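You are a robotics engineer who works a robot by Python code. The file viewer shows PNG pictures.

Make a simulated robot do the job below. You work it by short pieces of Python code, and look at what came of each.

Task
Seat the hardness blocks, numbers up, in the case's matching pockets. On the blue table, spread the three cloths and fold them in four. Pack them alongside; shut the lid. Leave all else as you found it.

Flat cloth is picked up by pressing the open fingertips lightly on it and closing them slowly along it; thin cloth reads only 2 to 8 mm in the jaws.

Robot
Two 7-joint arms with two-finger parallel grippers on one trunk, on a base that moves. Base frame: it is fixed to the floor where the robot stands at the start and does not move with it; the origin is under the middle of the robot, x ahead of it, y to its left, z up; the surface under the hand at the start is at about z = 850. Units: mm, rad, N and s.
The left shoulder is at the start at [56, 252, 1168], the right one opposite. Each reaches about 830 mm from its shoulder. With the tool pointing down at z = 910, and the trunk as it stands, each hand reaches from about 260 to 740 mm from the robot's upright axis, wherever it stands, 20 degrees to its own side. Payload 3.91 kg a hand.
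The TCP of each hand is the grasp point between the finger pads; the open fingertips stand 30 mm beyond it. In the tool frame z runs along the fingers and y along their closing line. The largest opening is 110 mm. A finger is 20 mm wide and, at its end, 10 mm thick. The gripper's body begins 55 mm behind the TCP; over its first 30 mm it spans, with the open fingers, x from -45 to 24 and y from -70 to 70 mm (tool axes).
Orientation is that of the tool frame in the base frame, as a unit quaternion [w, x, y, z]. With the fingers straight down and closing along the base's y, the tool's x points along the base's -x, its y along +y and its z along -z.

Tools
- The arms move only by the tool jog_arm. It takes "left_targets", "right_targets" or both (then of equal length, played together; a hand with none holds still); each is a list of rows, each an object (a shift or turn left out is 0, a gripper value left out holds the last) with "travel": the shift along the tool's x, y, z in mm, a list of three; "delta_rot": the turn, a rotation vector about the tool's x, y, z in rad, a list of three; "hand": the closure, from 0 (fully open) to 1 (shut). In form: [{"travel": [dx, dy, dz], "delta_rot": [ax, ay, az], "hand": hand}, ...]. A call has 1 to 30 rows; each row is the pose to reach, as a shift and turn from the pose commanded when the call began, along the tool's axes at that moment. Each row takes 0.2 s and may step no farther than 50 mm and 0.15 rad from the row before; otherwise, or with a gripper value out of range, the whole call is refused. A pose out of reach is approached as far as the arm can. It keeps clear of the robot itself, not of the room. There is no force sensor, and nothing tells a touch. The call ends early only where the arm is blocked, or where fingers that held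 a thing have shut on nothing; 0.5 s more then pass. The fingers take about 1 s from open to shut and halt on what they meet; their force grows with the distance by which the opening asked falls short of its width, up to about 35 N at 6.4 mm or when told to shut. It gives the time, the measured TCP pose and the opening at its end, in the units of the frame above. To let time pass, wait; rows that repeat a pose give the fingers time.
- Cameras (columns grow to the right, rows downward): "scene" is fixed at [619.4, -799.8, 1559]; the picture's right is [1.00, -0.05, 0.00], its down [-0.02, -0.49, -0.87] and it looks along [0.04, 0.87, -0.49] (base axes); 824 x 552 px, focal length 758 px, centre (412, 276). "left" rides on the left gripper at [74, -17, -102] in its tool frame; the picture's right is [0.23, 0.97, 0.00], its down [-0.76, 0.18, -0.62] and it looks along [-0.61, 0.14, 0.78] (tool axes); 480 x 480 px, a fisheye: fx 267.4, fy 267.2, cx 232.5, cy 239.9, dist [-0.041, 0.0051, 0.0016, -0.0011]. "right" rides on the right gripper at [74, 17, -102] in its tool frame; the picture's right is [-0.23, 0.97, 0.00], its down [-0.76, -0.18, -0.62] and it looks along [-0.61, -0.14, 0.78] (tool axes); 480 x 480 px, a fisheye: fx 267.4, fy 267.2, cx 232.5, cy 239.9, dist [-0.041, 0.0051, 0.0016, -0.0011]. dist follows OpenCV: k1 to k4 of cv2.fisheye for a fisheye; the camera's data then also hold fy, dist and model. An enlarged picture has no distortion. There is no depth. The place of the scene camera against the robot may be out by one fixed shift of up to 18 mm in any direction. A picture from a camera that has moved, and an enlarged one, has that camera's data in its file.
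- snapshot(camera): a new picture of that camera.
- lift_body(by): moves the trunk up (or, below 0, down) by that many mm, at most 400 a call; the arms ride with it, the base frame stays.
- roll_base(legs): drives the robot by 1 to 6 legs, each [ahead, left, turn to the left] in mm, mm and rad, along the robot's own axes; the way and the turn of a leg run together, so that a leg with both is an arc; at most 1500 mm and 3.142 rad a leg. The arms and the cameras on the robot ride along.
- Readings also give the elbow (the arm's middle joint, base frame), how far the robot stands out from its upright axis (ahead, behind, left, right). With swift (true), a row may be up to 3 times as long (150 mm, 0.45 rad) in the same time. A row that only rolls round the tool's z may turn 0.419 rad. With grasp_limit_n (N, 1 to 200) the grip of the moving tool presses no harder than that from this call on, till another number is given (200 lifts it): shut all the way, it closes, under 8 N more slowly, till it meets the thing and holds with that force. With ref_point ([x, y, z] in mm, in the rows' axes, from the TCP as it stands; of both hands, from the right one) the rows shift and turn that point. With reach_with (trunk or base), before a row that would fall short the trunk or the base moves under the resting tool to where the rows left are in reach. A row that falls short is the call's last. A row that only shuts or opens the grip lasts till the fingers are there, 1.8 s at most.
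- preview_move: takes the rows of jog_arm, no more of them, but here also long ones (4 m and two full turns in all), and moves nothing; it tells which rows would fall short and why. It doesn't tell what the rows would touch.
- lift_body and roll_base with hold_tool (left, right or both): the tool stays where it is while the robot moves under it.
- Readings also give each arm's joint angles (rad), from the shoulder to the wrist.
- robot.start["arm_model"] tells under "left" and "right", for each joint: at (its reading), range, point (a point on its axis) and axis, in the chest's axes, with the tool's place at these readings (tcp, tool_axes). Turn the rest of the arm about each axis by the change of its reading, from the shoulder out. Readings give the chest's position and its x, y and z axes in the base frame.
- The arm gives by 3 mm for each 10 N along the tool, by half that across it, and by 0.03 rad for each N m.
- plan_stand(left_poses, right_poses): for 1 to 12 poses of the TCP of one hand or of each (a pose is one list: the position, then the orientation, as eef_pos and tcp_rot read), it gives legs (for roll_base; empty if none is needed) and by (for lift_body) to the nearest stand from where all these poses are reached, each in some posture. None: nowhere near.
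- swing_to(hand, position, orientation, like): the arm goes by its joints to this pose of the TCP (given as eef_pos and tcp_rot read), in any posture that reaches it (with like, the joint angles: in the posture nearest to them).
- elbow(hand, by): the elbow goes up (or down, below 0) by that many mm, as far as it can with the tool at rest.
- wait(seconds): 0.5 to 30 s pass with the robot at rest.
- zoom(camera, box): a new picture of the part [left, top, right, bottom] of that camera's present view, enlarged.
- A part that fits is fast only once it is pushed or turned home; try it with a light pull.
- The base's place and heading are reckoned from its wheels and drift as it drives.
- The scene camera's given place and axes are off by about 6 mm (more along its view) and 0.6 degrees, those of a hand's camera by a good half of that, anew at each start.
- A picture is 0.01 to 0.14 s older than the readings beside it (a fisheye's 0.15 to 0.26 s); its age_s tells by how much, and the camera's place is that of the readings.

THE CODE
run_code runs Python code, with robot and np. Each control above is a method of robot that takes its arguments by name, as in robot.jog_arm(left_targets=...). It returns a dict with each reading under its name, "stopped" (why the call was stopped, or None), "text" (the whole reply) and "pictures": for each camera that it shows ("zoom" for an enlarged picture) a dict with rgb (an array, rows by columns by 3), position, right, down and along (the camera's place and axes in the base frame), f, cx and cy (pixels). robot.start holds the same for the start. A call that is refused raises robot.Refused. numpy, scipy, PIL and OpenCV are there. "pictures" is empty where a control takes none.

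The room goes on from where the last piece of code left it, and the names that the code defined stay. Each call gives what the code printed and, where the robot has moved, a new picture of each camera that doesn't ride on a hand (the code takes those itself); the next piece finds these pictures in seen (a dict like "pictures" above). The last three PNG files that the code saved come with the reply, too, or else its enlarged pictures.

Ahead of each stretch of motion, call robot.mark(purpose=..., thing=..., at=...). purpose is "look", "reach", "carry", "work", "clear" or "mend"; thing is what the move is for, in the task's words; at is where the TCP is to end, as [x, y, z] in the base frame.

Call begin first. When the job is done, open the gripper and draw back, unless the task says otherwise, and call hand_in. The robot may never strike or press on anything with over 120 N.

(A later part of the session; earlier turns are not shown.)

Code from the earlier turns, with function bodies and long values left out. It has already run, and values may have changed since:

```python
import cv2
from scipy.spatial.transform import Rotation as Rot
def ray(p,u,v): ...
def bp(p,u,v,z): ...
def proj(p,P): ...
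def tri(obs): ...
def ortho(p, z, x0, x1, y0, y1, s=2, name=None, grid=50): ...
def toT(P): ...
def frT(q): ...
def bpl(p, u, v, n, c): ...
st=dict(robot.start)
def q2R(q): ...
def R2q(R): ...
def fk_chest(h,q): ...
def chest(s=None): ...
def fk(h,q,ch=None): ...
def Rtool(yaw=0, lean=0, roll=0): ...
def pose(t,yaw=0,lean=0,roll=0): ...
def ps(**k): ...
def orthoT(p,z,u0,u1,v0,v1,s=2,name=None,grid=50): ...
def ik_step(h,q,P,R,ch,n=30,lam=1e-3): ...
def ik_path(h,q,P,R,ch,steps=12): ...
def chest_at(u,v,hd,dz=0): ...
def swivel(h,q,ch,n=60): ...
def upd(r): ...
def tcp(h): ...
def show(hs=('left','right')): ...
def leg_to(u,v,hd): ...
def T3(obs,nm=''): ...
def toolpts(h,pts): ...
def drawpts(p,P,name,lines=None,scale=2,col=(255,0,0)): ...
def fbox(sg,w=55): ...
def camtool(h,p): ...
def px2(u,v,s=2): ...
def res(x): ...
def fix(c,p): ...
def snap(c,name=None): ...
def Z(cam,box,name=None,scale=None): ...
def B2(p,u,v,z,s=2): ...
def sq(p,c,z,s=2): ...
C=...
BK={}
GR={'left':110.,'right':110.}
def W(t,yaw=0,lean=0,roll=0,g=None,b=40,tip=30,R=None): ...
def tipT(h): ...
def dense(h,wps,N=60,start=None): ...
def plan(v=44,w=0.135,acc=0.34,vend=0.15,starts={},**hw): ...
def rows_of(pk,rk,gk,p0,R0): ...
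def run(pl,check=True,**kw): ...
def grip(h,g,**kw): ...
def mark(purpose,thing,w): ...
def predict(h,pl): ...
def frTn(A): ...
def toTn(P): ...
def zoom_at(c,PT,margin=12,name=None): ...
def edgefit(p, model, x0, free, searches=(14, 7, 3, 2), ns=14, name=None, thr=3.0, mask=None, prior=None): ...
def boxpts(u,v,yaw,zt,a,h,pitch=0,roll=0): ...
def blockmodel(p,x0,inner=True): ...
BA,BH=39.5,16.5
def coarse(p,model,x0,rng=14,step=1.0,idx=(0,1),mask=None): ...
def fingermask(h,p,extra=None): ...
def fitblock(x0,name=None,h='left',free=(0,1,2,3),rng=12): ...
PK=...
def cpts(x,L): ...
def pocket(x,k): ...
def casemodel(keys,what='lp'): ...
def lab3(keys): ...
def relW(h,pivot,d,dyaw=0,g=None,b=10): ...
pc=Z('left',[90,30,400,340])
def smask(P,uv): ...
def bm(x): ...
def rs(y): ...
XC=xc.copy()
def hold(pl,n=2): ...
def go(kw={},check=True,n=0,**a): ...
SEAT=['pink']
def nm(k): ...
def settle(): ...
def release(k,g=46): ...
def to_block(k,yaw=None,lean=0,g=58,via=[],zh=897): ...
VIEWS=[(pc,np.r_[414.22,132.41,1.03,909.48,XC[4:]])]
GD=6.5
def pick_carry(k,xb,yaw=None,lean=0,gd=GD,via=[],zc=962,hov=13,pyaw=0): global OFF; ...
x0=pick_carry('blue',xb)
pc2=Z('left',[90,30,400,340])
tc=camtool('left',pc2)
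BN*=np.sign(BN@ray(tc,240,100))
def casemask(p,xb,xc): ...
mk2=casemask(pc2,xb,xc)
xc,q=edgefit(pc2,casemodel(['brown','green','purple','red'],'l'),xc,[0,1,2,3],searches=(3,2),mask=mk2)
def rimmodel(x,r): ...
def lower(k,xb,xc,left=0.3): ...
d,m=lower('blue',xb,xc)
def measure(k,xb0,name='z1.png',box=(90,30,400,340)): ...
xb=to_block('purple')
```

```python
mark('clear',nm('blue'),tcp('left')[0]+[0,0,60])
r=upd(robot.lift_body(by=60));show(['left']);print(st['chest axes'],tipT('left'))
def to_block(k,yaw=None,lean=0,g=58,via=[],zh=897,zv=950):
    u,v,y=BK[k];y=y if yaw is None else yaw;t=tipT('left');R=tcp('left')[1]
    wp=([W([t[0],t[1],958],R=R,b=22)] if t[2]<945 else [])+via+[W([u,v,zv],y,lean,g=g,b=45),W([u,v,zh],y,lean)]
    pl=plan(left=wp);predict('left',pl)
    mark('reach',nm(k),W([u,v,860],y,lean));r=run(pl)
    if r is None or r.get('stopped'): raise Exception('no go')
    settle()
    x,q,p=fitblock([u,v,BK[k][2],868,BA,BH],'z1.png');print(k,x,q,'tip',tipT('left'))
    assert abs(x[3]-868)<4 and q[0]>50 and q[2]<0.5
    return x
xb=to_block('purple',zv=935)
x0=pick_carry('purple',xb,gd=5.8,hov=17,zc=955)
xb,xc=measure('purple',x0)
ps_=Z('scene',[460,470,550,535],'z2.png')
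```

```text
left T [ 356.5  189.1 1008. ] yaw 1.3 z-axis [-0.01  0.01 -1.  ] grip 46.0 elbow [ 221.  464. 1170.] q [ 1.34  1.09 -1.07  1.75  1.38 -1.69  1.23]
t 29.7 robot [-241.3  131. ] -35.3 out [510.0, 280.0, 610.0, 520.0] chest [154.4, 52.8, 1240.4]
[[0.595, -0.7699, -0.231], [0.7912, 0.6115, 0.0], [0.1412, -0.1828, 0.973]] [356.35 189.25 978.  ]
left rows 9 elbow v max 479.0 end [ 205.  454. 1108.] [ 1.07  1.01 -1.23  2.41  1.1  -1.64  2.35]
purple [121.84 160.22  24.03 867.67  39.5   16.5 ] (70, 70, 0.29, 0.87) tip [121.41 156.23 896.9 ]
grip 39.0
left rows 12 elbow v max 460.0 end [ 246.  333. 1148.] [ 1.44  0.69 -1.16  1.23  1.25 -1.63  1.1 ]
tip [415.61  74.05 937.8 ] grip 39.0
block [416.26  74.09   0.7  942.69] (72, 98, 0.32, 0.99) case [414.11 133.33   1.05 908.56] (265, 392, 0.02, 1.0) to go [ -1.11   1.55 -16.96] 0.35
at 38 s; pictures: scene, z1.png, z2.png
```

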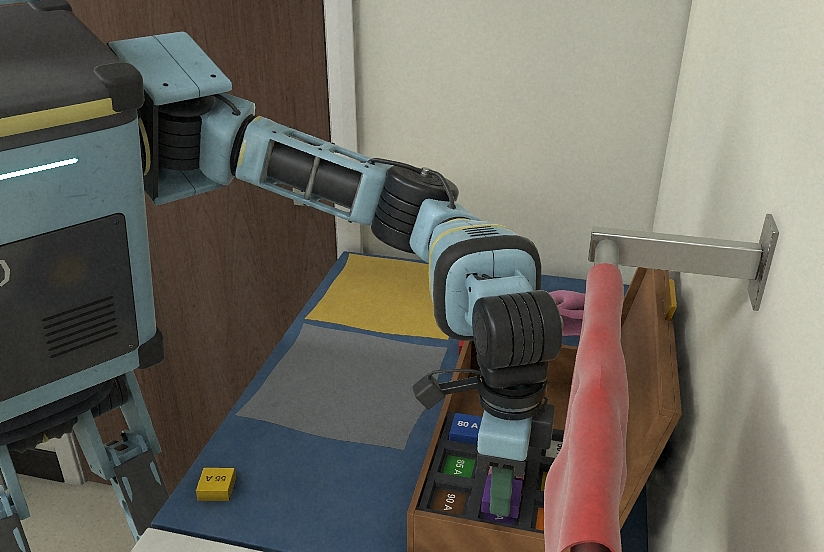

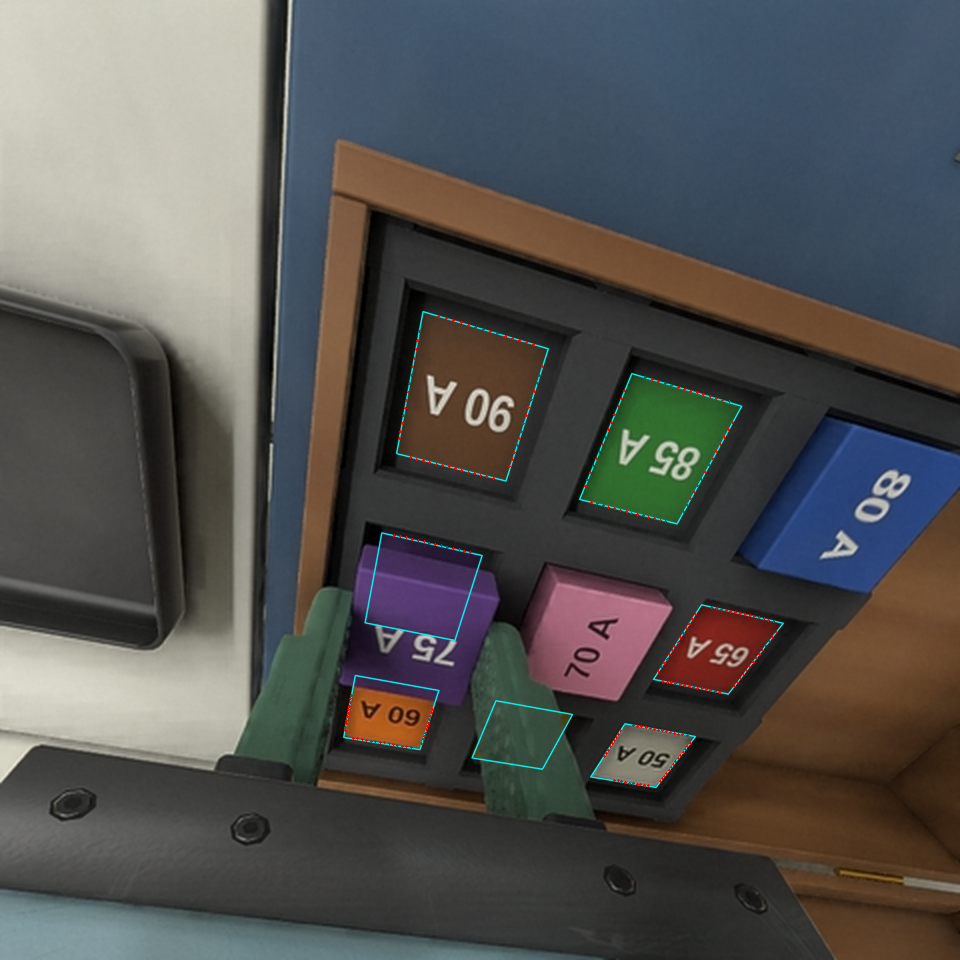

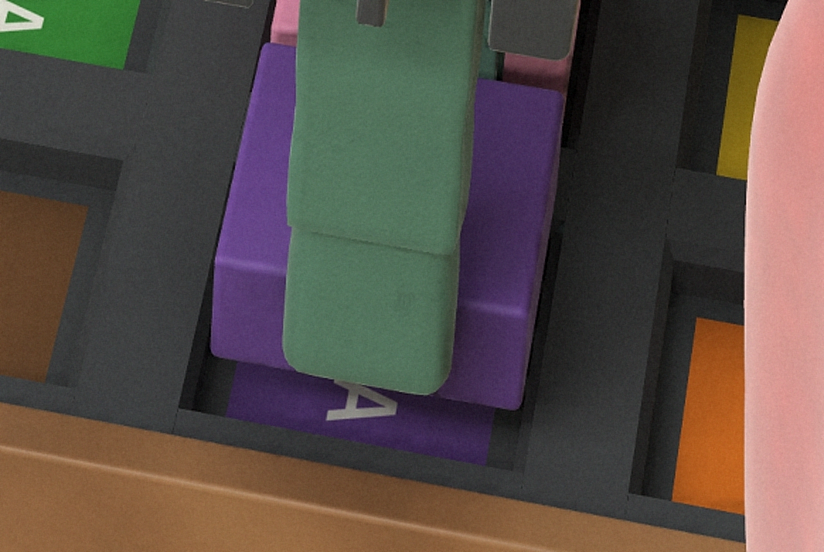

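```python
XC[:4]=xc[:4]
d,m=lower('purple',xb,xc)
assert abs(d[2]-m[2])<2
release('purple',44);SEAT.append('purple');print(st['left_grip_width'])
ps_=Z('scene',[460,470,550,535],'z3.png')
BK['yellow']=[61,75,14.5]
xb=to_block('yellow',lean=8,zv=935,via=[W([260,80,958],5,4,b=60)])
x0=pick_carry('yellow',xb,lean=8,hov=14,zc=955,via=[W([300,105,960],6,8,b=60)])
xb,xc=measure('yellow',x0)
```

```text
asked [ -1.11   1.55 -16.66] moved [ -0.83   2.05 -16.5 ]
43.9
left rows 12 elbow v max 383.0 end [ 206.  315. 1058.] [ 1.15  0.56 -1.38  2.34  0.95 -1.92  2.5 ]
yellow [ 59.76  75.06  14.36 867.83  39.5   16.5 ] (98, 98, 0.24, 0.86) tip [ 61.05  76.41 897.39]
grip 39.0
left rows 14 elbow v max 411.0 end [ 249.  374. 1177.] [ 1.55  0.83 -1.39  1.22  1.29 -1.43  1.03]
tip [471.48 134.42 933.8 ] grip 39.0
block [470.68 133.68   0.89 940.9 ] (55, 70, 0.2, 1.0) case [415.25 133.03   1.13 909.35] (224, 336, 0.19, 1.0) to go [  2.25   0.49 -14.82] 0.24
at 51 s; pictures: scene, z3.png, z1.png
```

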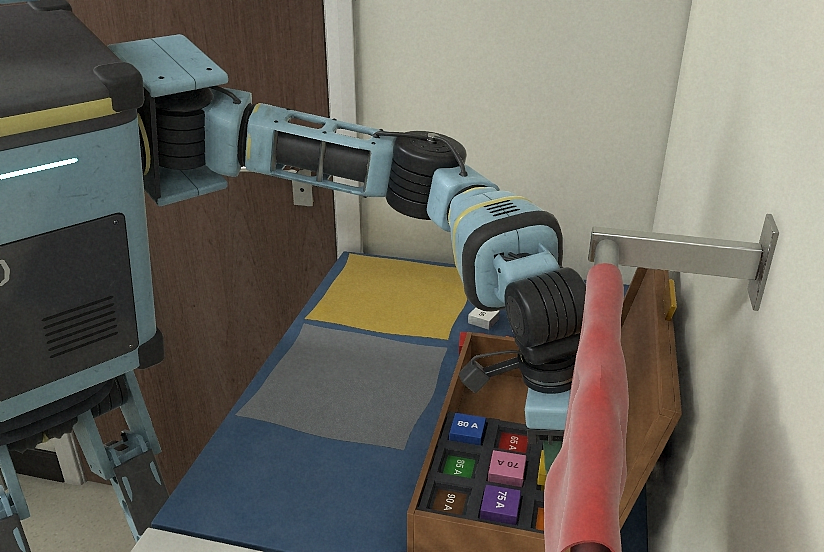

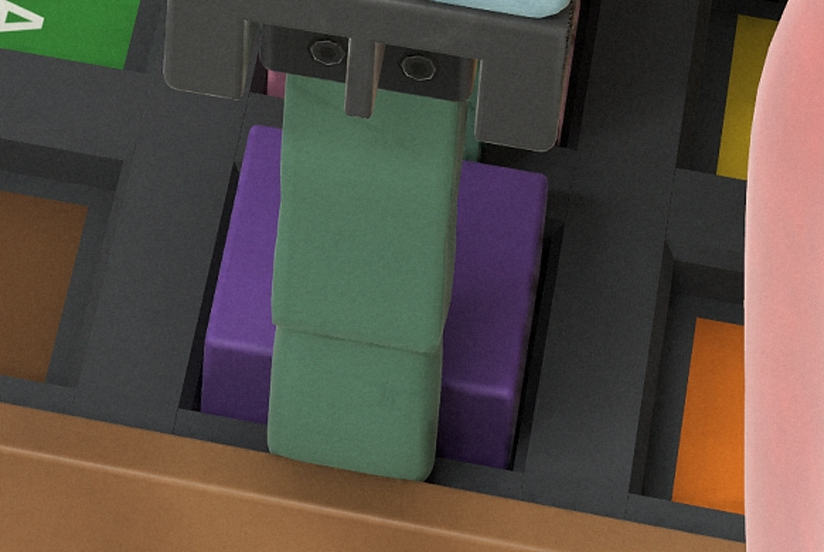

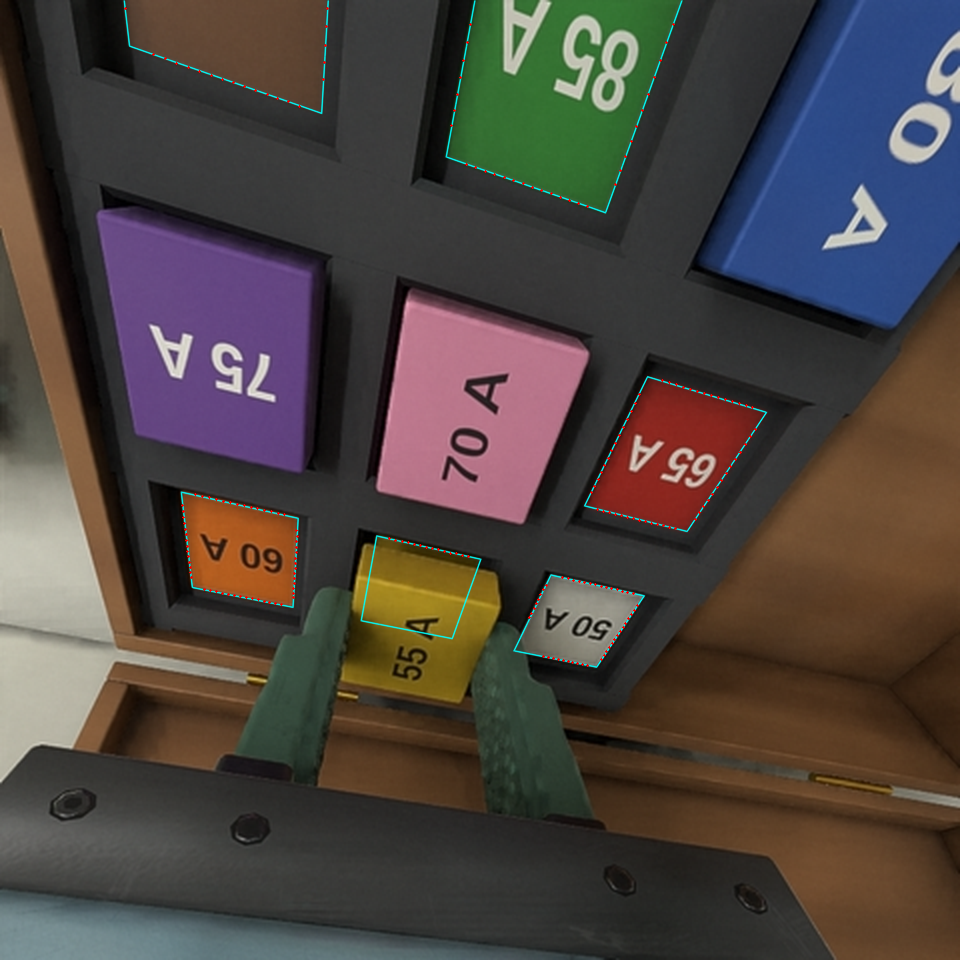

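```python
d,m=lower('yellow',xb,xc,left=0.8)
assert abs(d[2]-m[2])<2
release('yellow');SEAT.append('yellow')
for k,(p,c) in C.items():
    m_,y,l=sq(p,c,867.5)
    if k in('red','white','brown','orange','green'): BK[k]=[m_[0]+4,m_[1]+1,y]
    print(k,m_,round(y,1))
xb=to_block('red',zv=958)
show(['left'])
L5=snap('left','left.png')
```

```text
asked [  2.25   0.49 -14.02] moved [  1.93  -0.52 -13.3 ]
yellow [ 55.22  72.76 867.5 ] 14.5
purple [116.1  156.56 867.5 ] 24.5
pink [206.89 170.29 867.5 ] -5.3
blue [227.68  69.82 867.5 ] -12.4
red [303.8  456.78 867.5 ] 9.0
white [308.43 539.76 867.5 ] -15.8
brown [325.13 615.33 867.5 ] -17.8
orange [370.4  457.79 867.5 ] -10.1
green [435.73 460.5  867.5 ] -18.5
left rows 13 elbow v max 625.0 end [  84.  620. 1254.] [ 1.35  1.79 -1.57  1.89  1.52 -1.11  0.89]
red [312.67 463.     9.23 869.58  39.5   16.5 ] (70, 70, 0.28, 0.97) tip [307.88 458.   898.2 ]
left T [307.8 457.8 928.2] yaw 9.1 z-axis [ 0.    0.01 -1.  ] grip 58.0 elbow [  83.  620. 1253.] q [ 1.37  1.79 -1.59  1.9   1.5  -1.12  0.9 ]
t 56.5 robot [-241.3  131. ] -35.3 out [440.0, 280.0, 650.0, 520.0] chest [154.3, 52.9, 1240.1]
at 56 s; pictures: scene, z1.png, left.png
```

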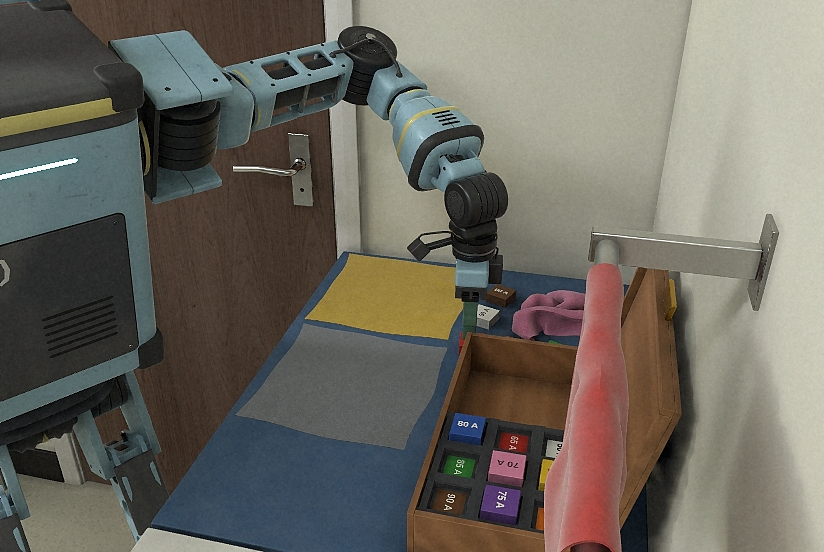

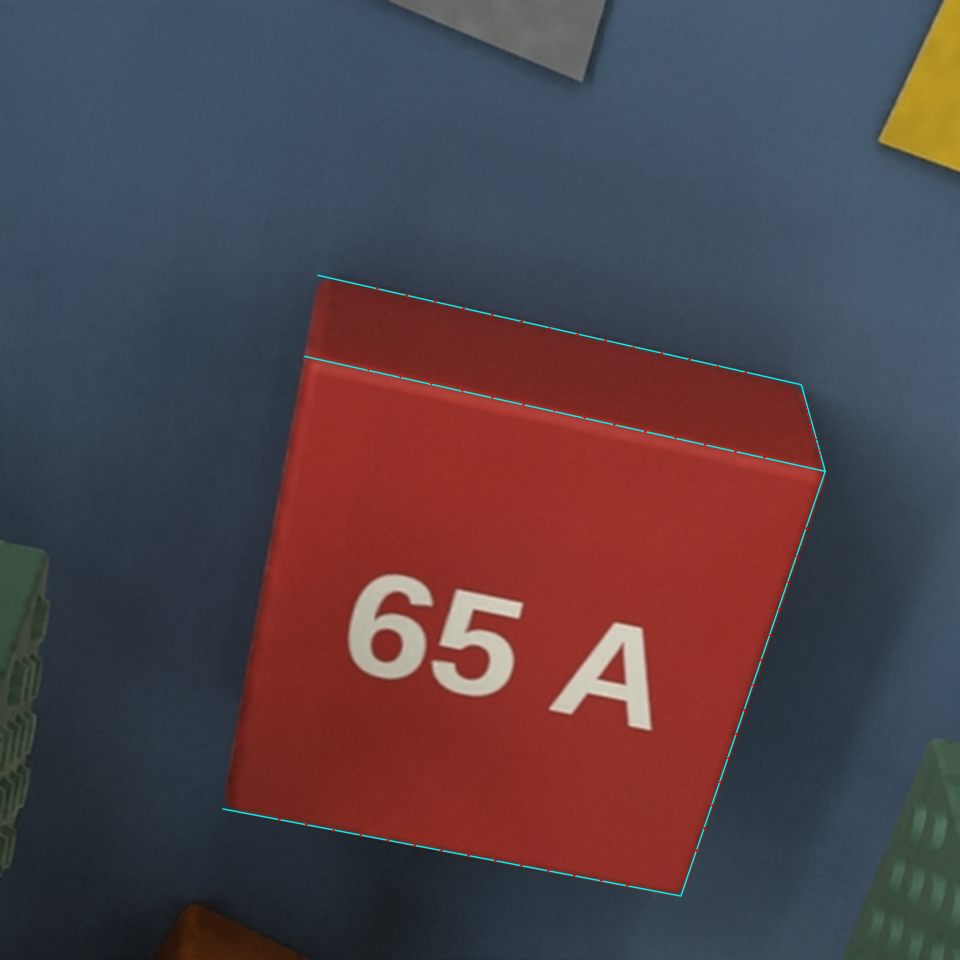

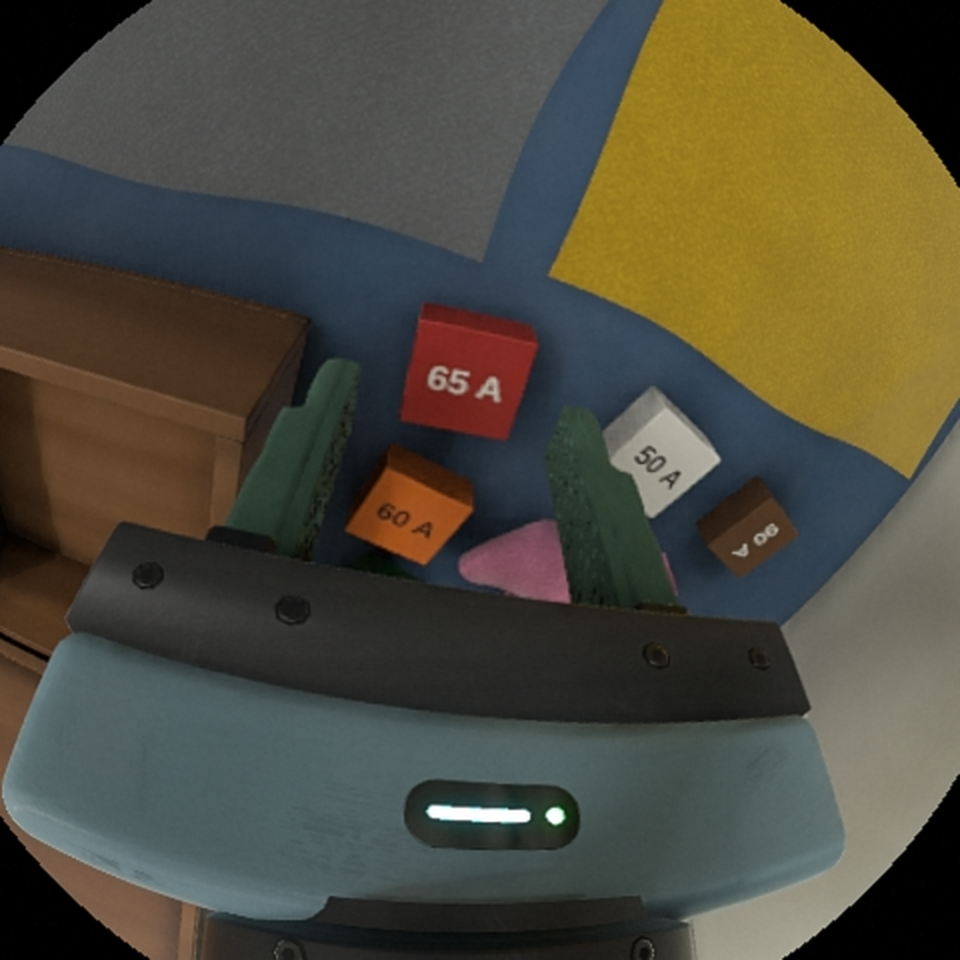

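```python
xr=xb.copy()
for k in('white','brown','orange','green'):
    BK[k][0]+=5;BK[k][1]+=5
    if k!='green':
        x,q,p=fitblock([*BK[k],869,BA,BH],free=(0,1,2),rng=8);print(k,BK[k],x,q)
        if q[3]>0.7: BK[k]=list(x[:3])
print('case corner',B2(L5,246,418,924),B2(L5,307,318,852),'wall',B2(L5,790,622,852),B2(L5,912,478,853),'cloth corners',B2(L5,484,262,853),B2(L5,550,275,853))
x0=pick_carry('red',xr,zc=958)
xb,xc=measure('red',x0)
```

```text
white [np.float64(317.42808585807757), np.float64(545.761995145984), np.float64(-15.84756638967767)] [-15.99 642.23 -15.85 869.    39.5   16.5 ] (0, 70, nan, nan)
brown [np.float64(334.13441530809564), np.float64(621.333214017096), np.float64(-17.78013623702827)] [334.03 623.66 -19.49 869.    39.5   16.5 ] (70, 70, 0.38, 0.9)
orange [np.float64(379.39540263933145), np.float64(463.79388141689583), np.float64(-10.135359355089191)] [380.25 464.84 -10.39 869.    39.5   16.5 ] (112, 112, 0.48, 0.78)
case corner [313.02 404.57 924.  ] [316.45 402.7  852.  ] wall [396.85 740.04 852.  ] [264.1  725.39 853.  ] cloth corners [274.98 453.97 853.  ] [270.25 476.33 853.  ]
grip 39.0
left rows 12 elbow v max 625.0 end [ 233.  440. 1182.] [ 1.5   1.03 -1.38  1.47  1.42 -1.48  1.06]
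tip [412.99 190.97 930.6 ] grip 39.0
block [413.04 191.03   0.53 936.89] (64, 98, 0.35, 0.89) case [415.12 133.67   1.15 909.75] (178, 280, 0.2, 1.0) to go [  0.92   0.33 -11.31] 0.62
at 62 s; pictures: scene, z1.png
```

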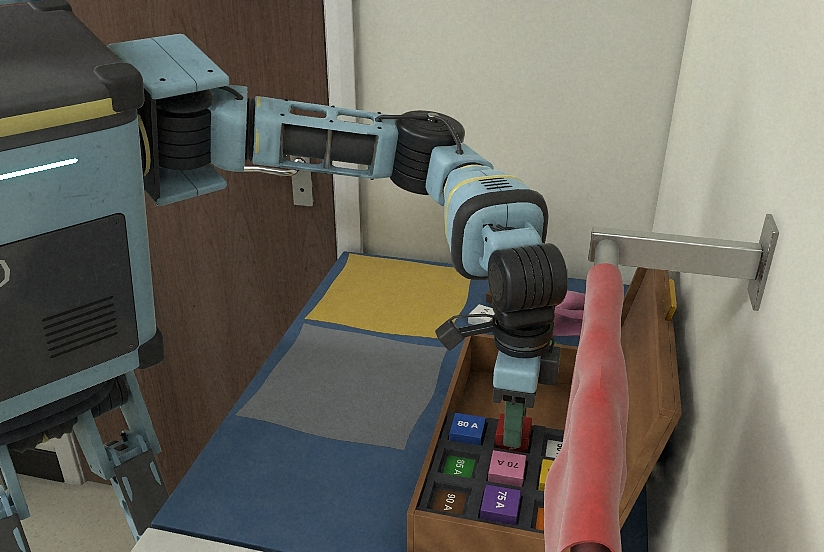

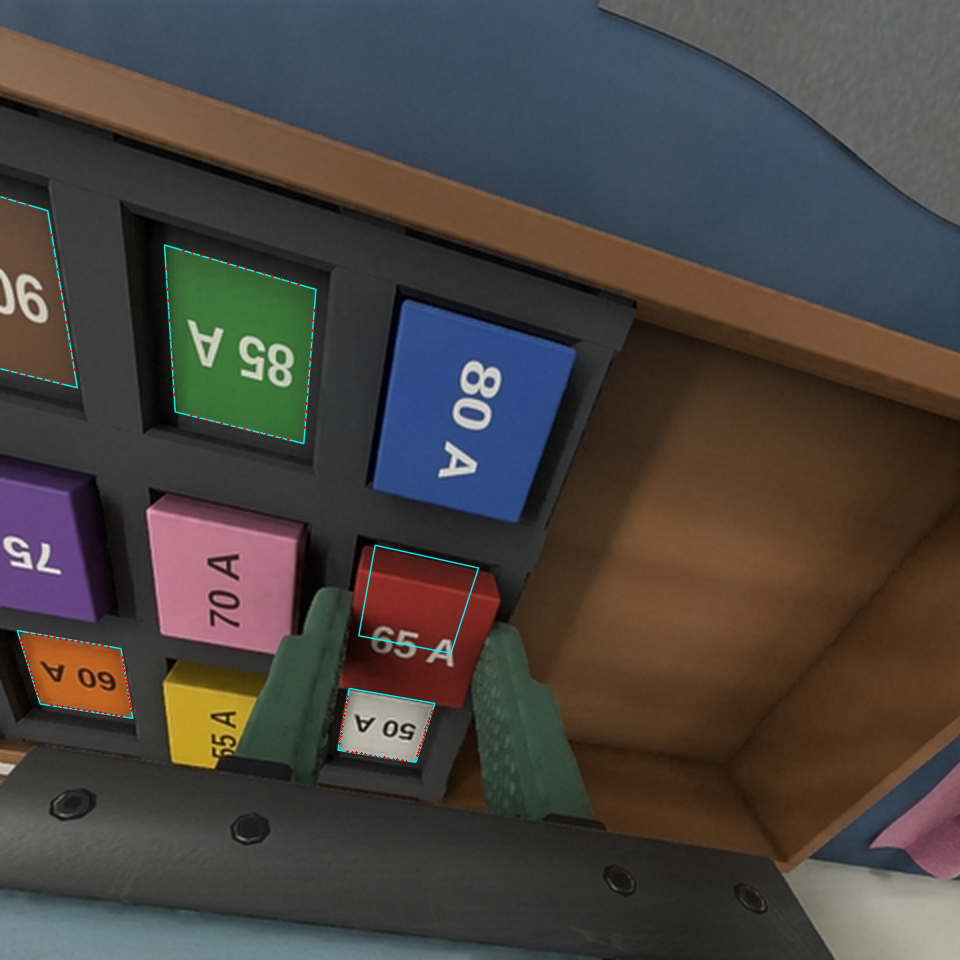

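```python
XC[:4]=xc[:4]
def predict(h,pl,lim=655):
    pk,rk,gk,_,_=pl[h];q=np.array(st[h+'_joint angles']);ch=chest();E=[]
    for p,R in zip(pk,rk):
        q,e=ik_step(h,q,p,R,ch);E.append(toT(fk(h,q,ch)[2][3]))
    E=np.array(E);print(h,'rows',len(pk),'elbow v max',E[:,1].max().round(),'end',E[-1].round(),q)
    assert E[:,1].max()<lim,'elbow near wall'
d,m=lower('red',xb,xc,left=0.5)
assert abs(d[2]-m[2])<2
release('red');SEAT.append('red')
BK['white']=[317.5,547.5,-16]
xb=to_block('white',lean=8,zv=958)
x0=pick_carry('white',xb,lean=8,hov=14,zc=958)
xb,xc=measure('white',x0)
```

```text
asked [  0.92   0.33 -10.81] moved [  0.76   0.27 -10.4 ]
left rows 13 elbow v max 644.0 end [  34.  641. 1268.] [ 1.42  1.95 -1.72  1.79  1.58 -0.91  0.17]
white [317.68 547.85 -15.9  870.37  39.5   16.5 ] (70, 70, 0.48, 0.84) tip [317.87 547.99 897.  ]
grip 39.0
left rows 14 elbow v max 645.0 end [ 239.  424. 1180.] [ 1.51  0.98 -1.37  1.33  1.31 -1.41  0.99]
tip [472.39 192.68 931.18] grip 39.0
block [472.66 192.66   0.54 936.45] (71, 98, 0.29, 0.97) case [415.74 133.29   1.02 909.61] (69, 224, 0.02, 1.0) to go [ -0.26  -0.65 -10.79] 0.48
at 74 s; pictures: scene, z1.png
```

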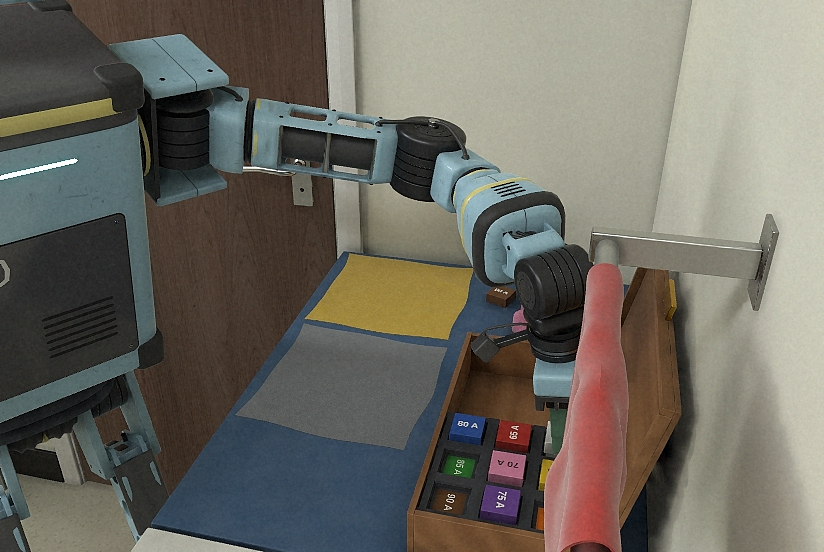

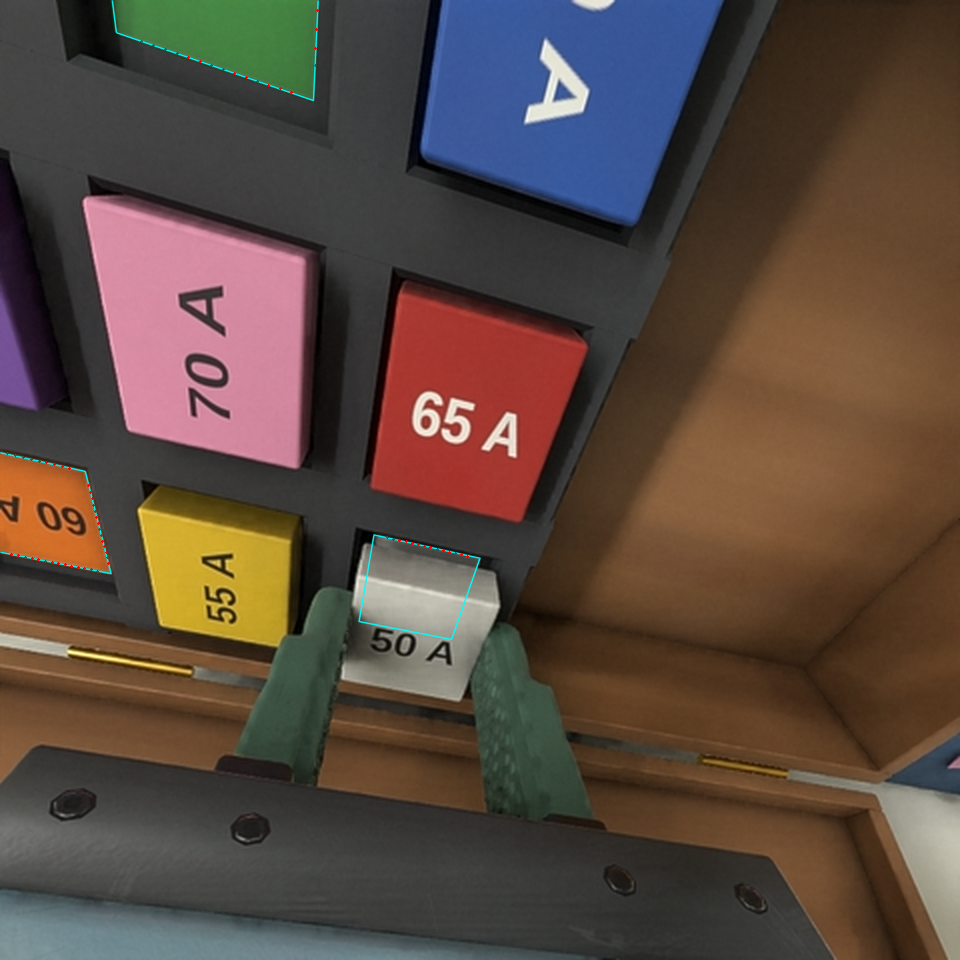

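```python
XC[:4]=xc[:4]
d,m=lower('white',xb,xc,left=0.5)
assert abs(d[2]-m[2])<2
release('white');SEAT.append('white')
xb=to_block('orange',lean=8,zv=958,g=52,zh=902)
L6=snap('left','left.png')
```

```text
asked [ -0.26  -0.65 -10.29] moved [-0.46 -1.53 -9.4 ]
left rows 11 elbow v max 613.0 end [ 103.  609. 1243.] [ 1.37  1.71 -1.55  1.72  1.5  -1.03  0.47]
orange [380.37 464.01 -10.45 870.38  39.5   16.5 ] (98, 98, 0.25, 0.86) tip [381.71 465.12 902.79]
at 79 s; pictures: scene, z1.png, left.png
```

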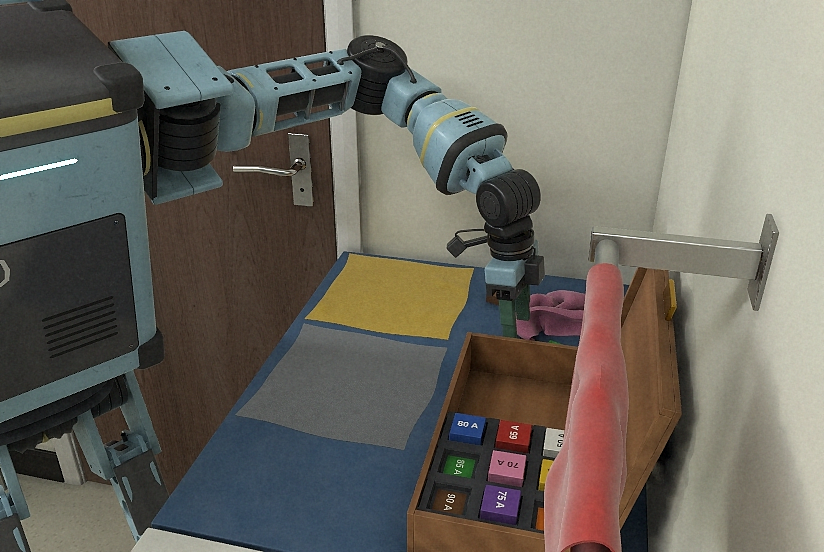

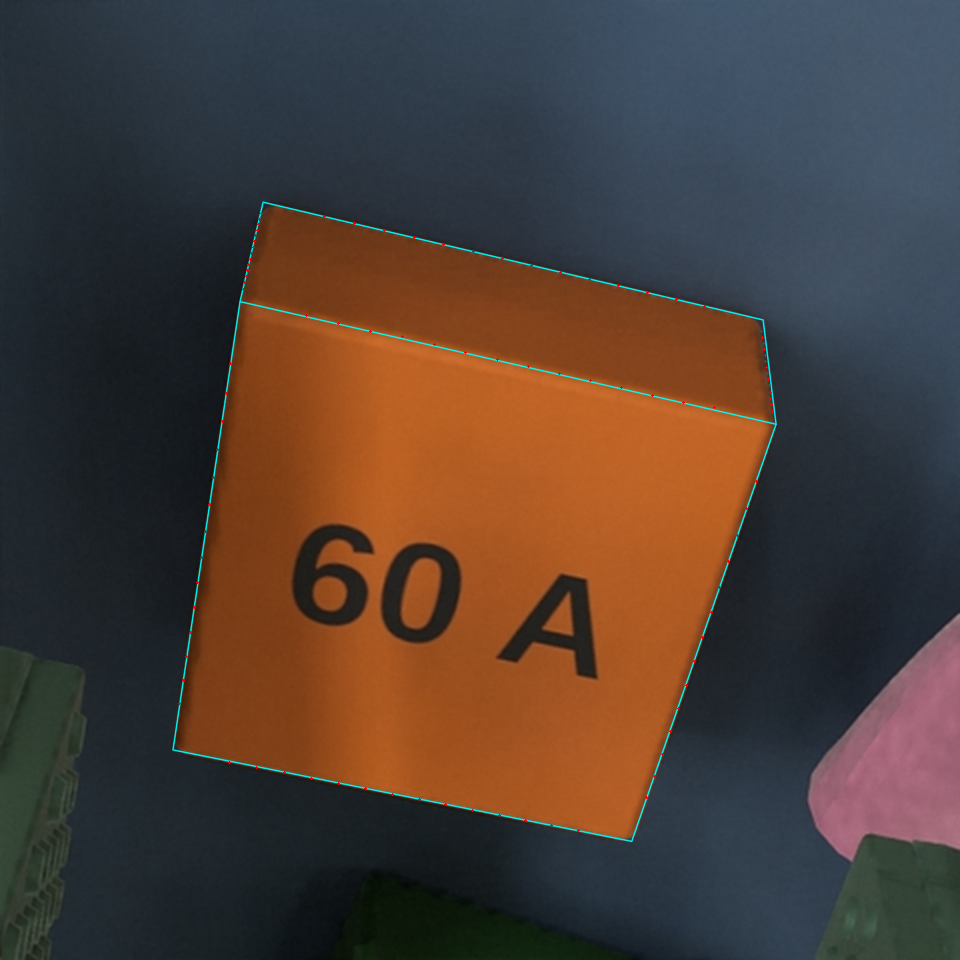

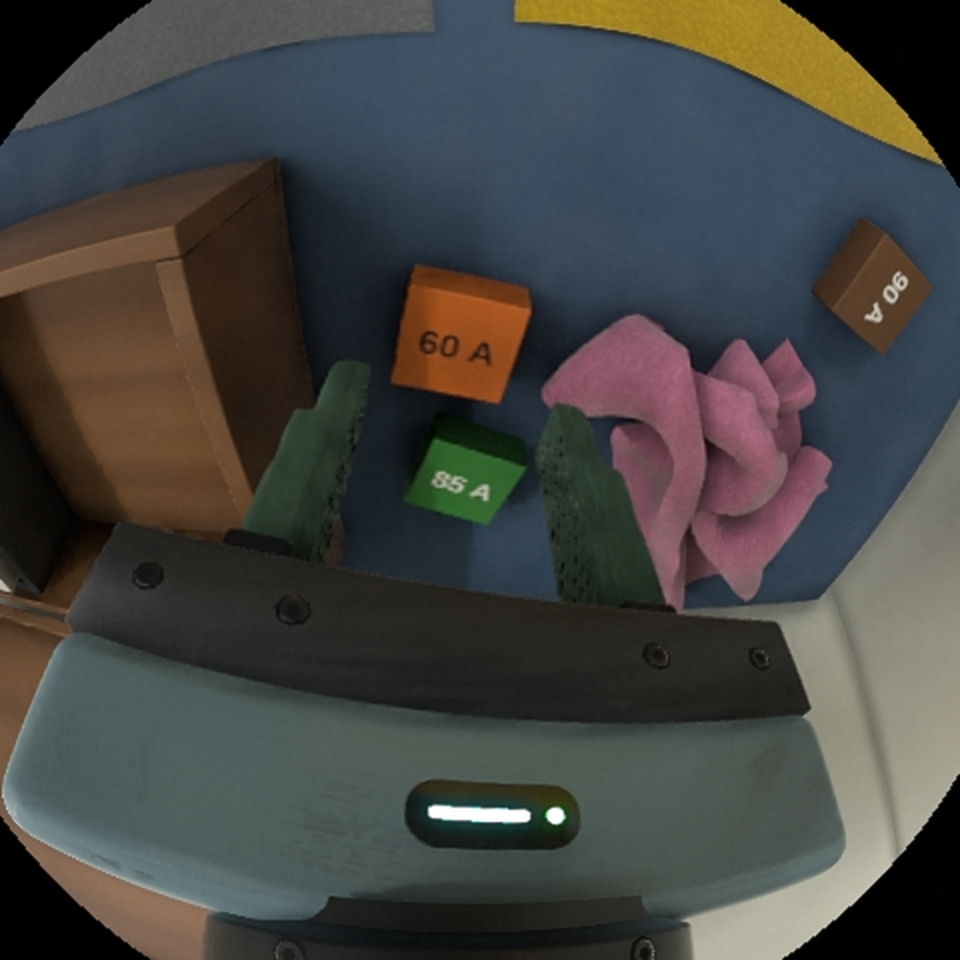

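```python
xo=xb.copy()
x,q,p=fitblock([*BK['green'],870,BA,BH],free=(0,1,2),rng=8);print(BK['green'],x,q)
if q[3]>0.6: BK['green']=list(x[:3])
x0=pick_carry('orange',xo,lean=8,hov=17,zc=958,gd=6,via=[W([440,250,960],-3,8,b=80)])
xb,xc=measure('orange',x0)
```

```text
[np.float64(444.73414845174034), np.float64(466.5038709103682), np.float64(-18.45254080720513)] [446.74 468.3  -17.93 870.    39.5   16.5 ] (52, 70, 0.38, 0.79)
grip 39.0
left rows 14 elbow v max 613.0 end [ 253.  318. 1178.] [ 1.58  0.66 -1.39  1.06  1.28 -1.44  1.03]
tip [473.83  76.69 938.1 ] grip 39.0
block [473.96  76.71   0.88 943.5 ] (69, 98, 0.37, 0.81) case [414.69 132.87   1.11 908.98] (86, 168, 0.23, 1.0) to go [ -0.47  -0.41 -17.11] 0.23
at 85 s; pictures: scene, z1.png
```

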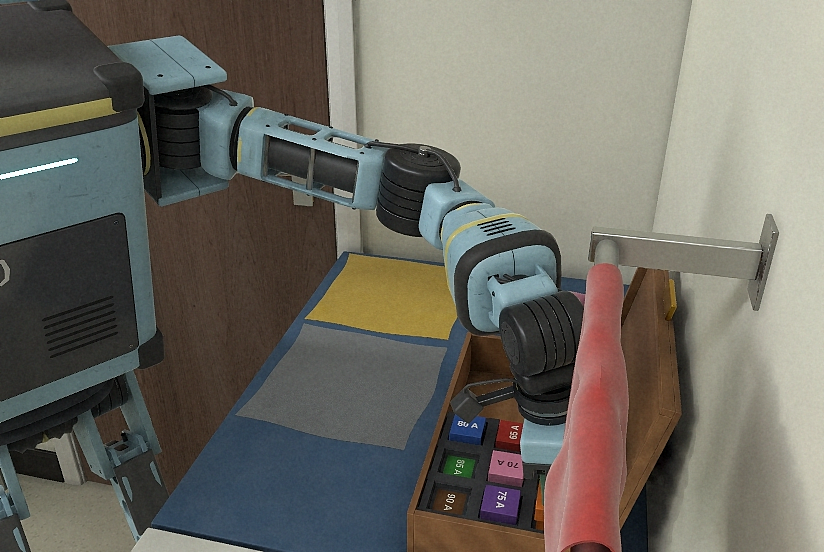

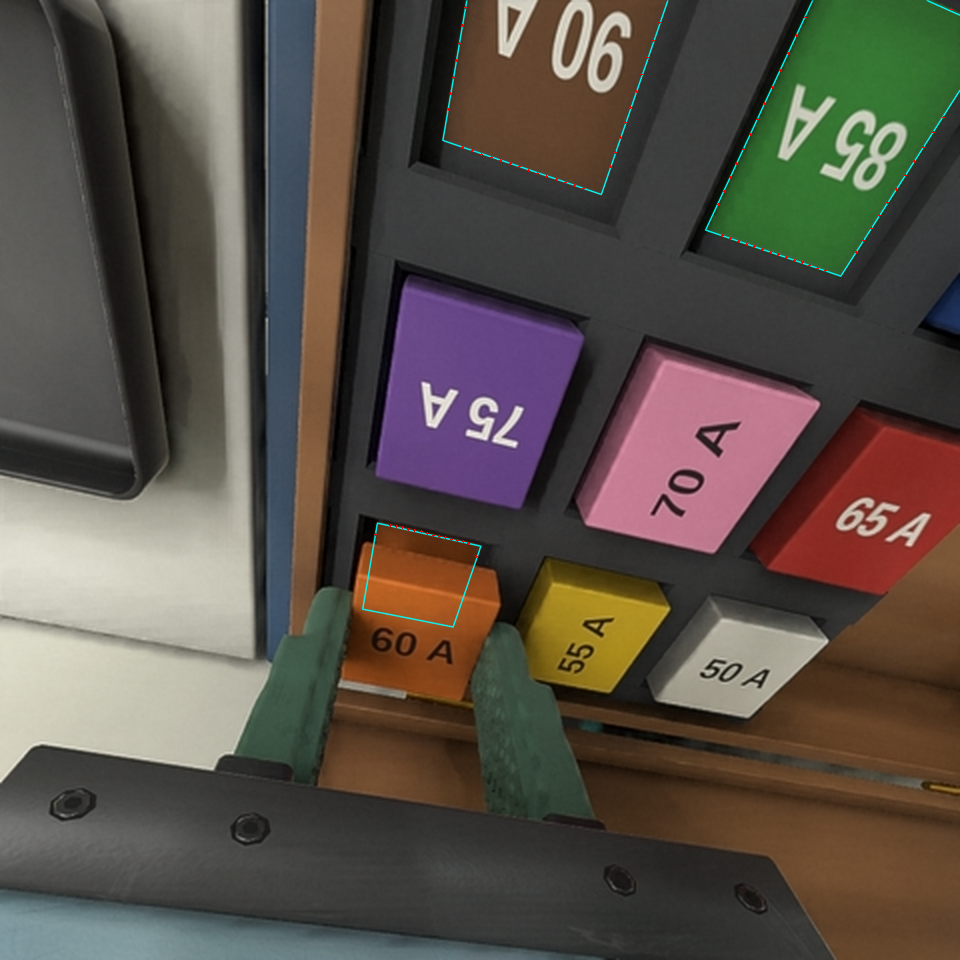

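```python
def topmodel(x):
    Q=boxpts(*x);return [(Q[i],Q[(i+1)%4]) for i in range(4)]
def checkseat(k,xc,name=None,h='left'):
    c=pocket(xc,k);x0=[c[0],c[1],xc[2],c[2]+BH,BA,BH,xc[8],xc[9]]
    p=zoom_at(h,boxpts(*x0),14);mk=fingermask(h,p)
    x,q=edgefit(p,topmodel,x0,[0,1,2,3],searches=(12,6,3),mask=mk,name=name,thr=2)
    print(k,'offset',(x[[0,1,3]]-c-[0,0,BH]).round(1),round(x[2]-xc[2],1),q)
for k,n in(('purple',None),('pink',None),('red','z1.png'),('yellow','z2.png'),('white','z3.png')): checkseat(k,xc,n)
```

```text
purple offset [-0.1  0.5  0.4] 0.5 (56, 56, 0.41, 1.0)
pink offset [-0.8  0.5  0.8] 0.6 (56, 56, 0.25, 1.0)
red offset [-0.4 -0.2  1. ] 0.4 (56, 56, 0.25, 1.0)
yellow offset [-0.2 -0.4  1.1] -0.0 (40, 56, 0.01, 0.97)
white offset [-1.  -1.8  1.7] 0.1 (56, 56, 0.23, 1.0)
at 85 s; pictures: z1.png, z2.png, z3.png
```

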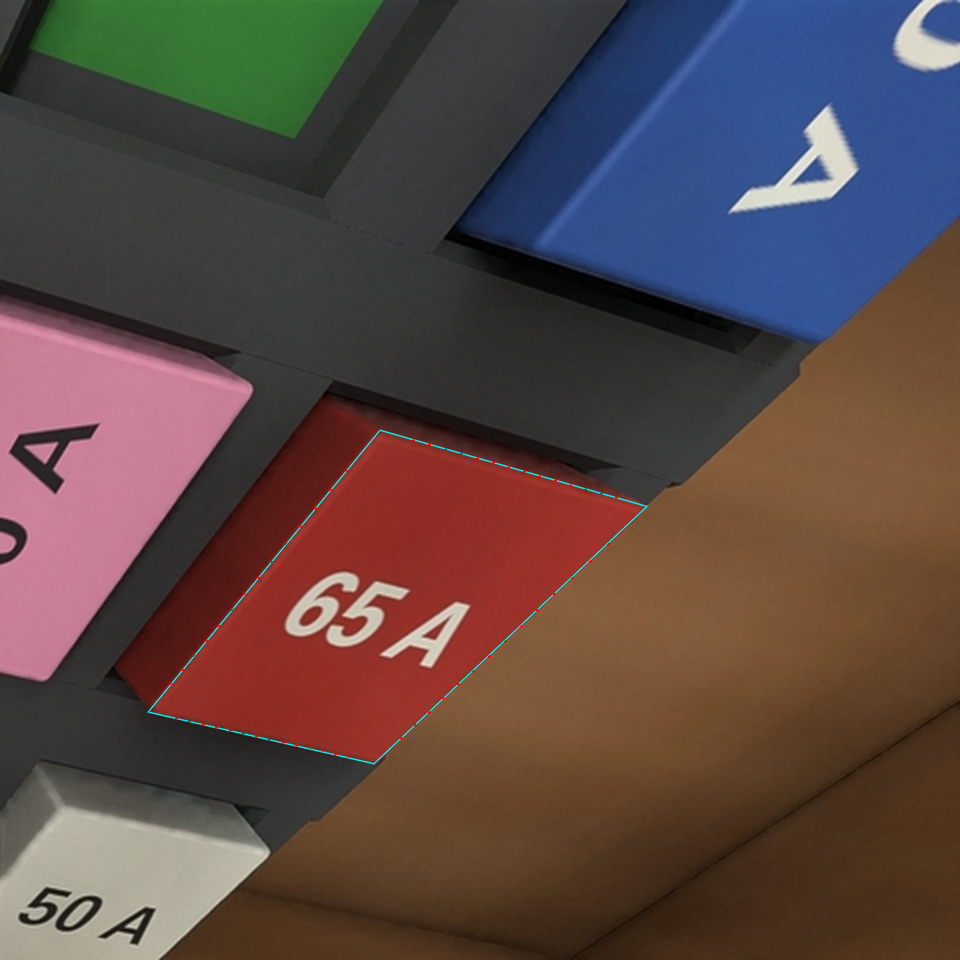

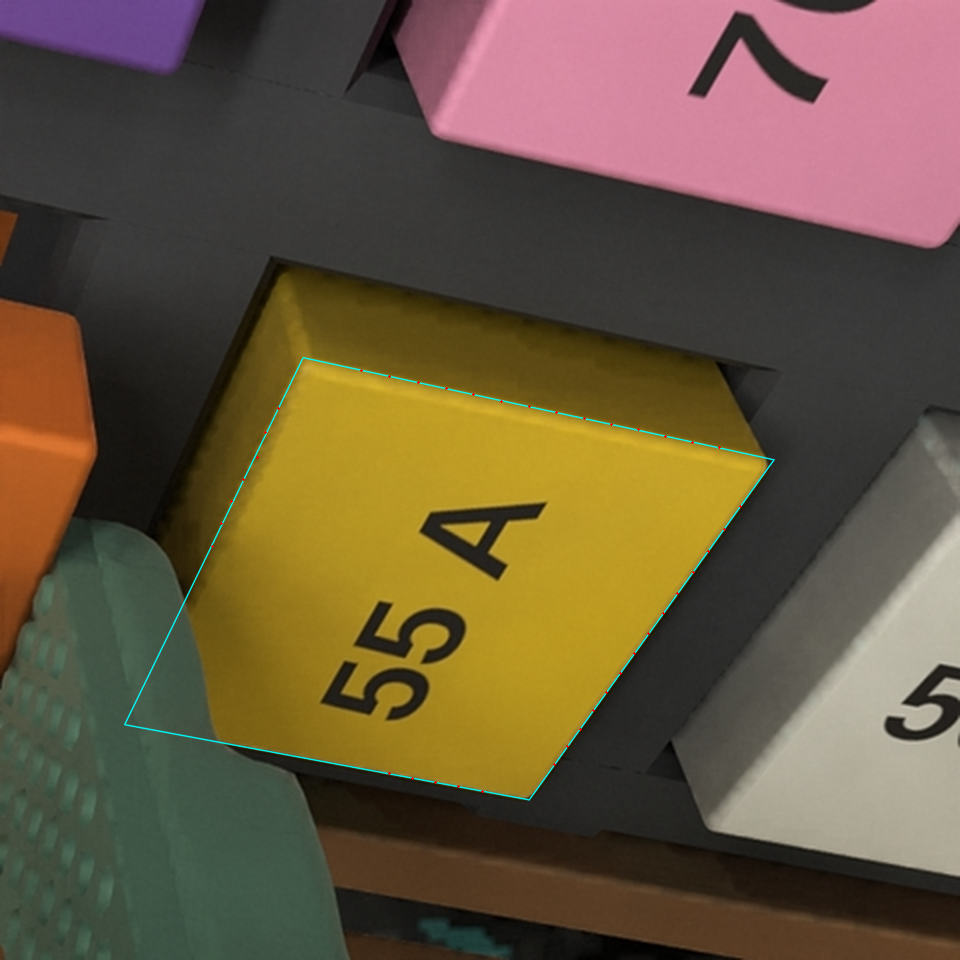

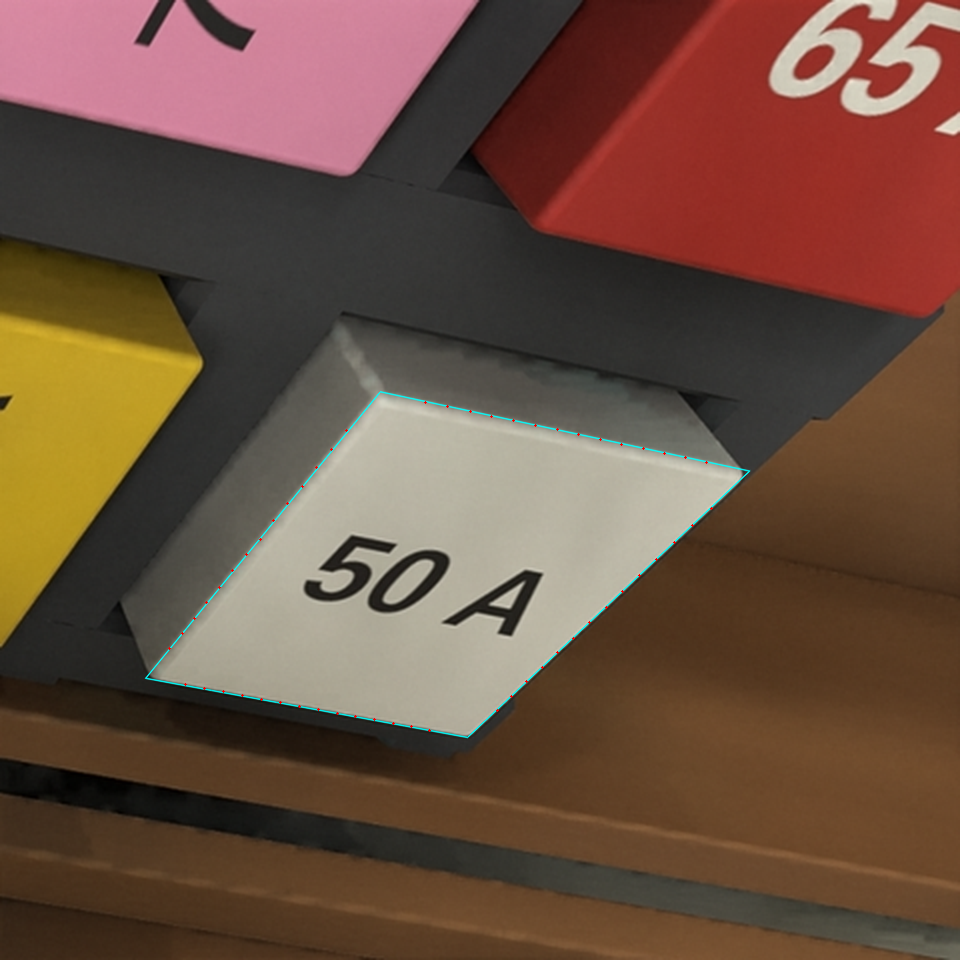

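```python
XC[:4]=xc[:4]
d,m=lower('orange',xb,xc,left=1.0)
assert abs(d[2]-m[2])<2
release('orange',44);SEAT.append('orange')
xb=to_block('brown',zv=958,g=54,via=[W([440,250,960],-3,6,b=80)])
show(['left'])
x0=pick_carry('brown',xb,hov=17,zc=958,gd=6)
xb,xc=measure('brown',x0)
```

```text
asked [ -0.47  -0.41 -16.11] moved [ -0.38  -0.76 -15.7 ]
left rows 17 elbow v max 637.0 end [  59.  632. 1258.] [ 1.42  1.87 -1.71  1.45  1.77 -1.08 -0.2 ]
brown [335.04 623.86 -19.18 869.73  39.5   16.5 ] (70, 70, 0.29, 0.96) tip [334.98 623.38 896.6 ]
left T [335.  623.5 926.6] yaw -19.4 z-axis [-0. -0. -1.] grip 54.0 elbow [  61.  631. 1259.] q [ 1.4   1.86 -1.71  1.44  1.78 -1.07 -0.21]
t 91.1 robot [-241.3  131. ] -35.3 out [440.0, 280.0, 790.0, 520.0] chest [154.0, 53.5, 1240.9]
grip 39.0
left rows 18 elbow v max 639.0 end [ 250.  363. 1175.] [ 1.54  0.8  -1.41  1.5   1.39 -1.53  1.33]
tip [357.3   73.87 937.3 ] grip 39.0
block [357.21  73.69   0.38 943.04] (73, 98, 0.51, 0.79) case [414.   132.71   1.03 909.47] (55, 112, 0.04, 1.0) to go [  0.14   0.29 -16.63] 0.65
at 98 s; pictures: scene, z1.png
```

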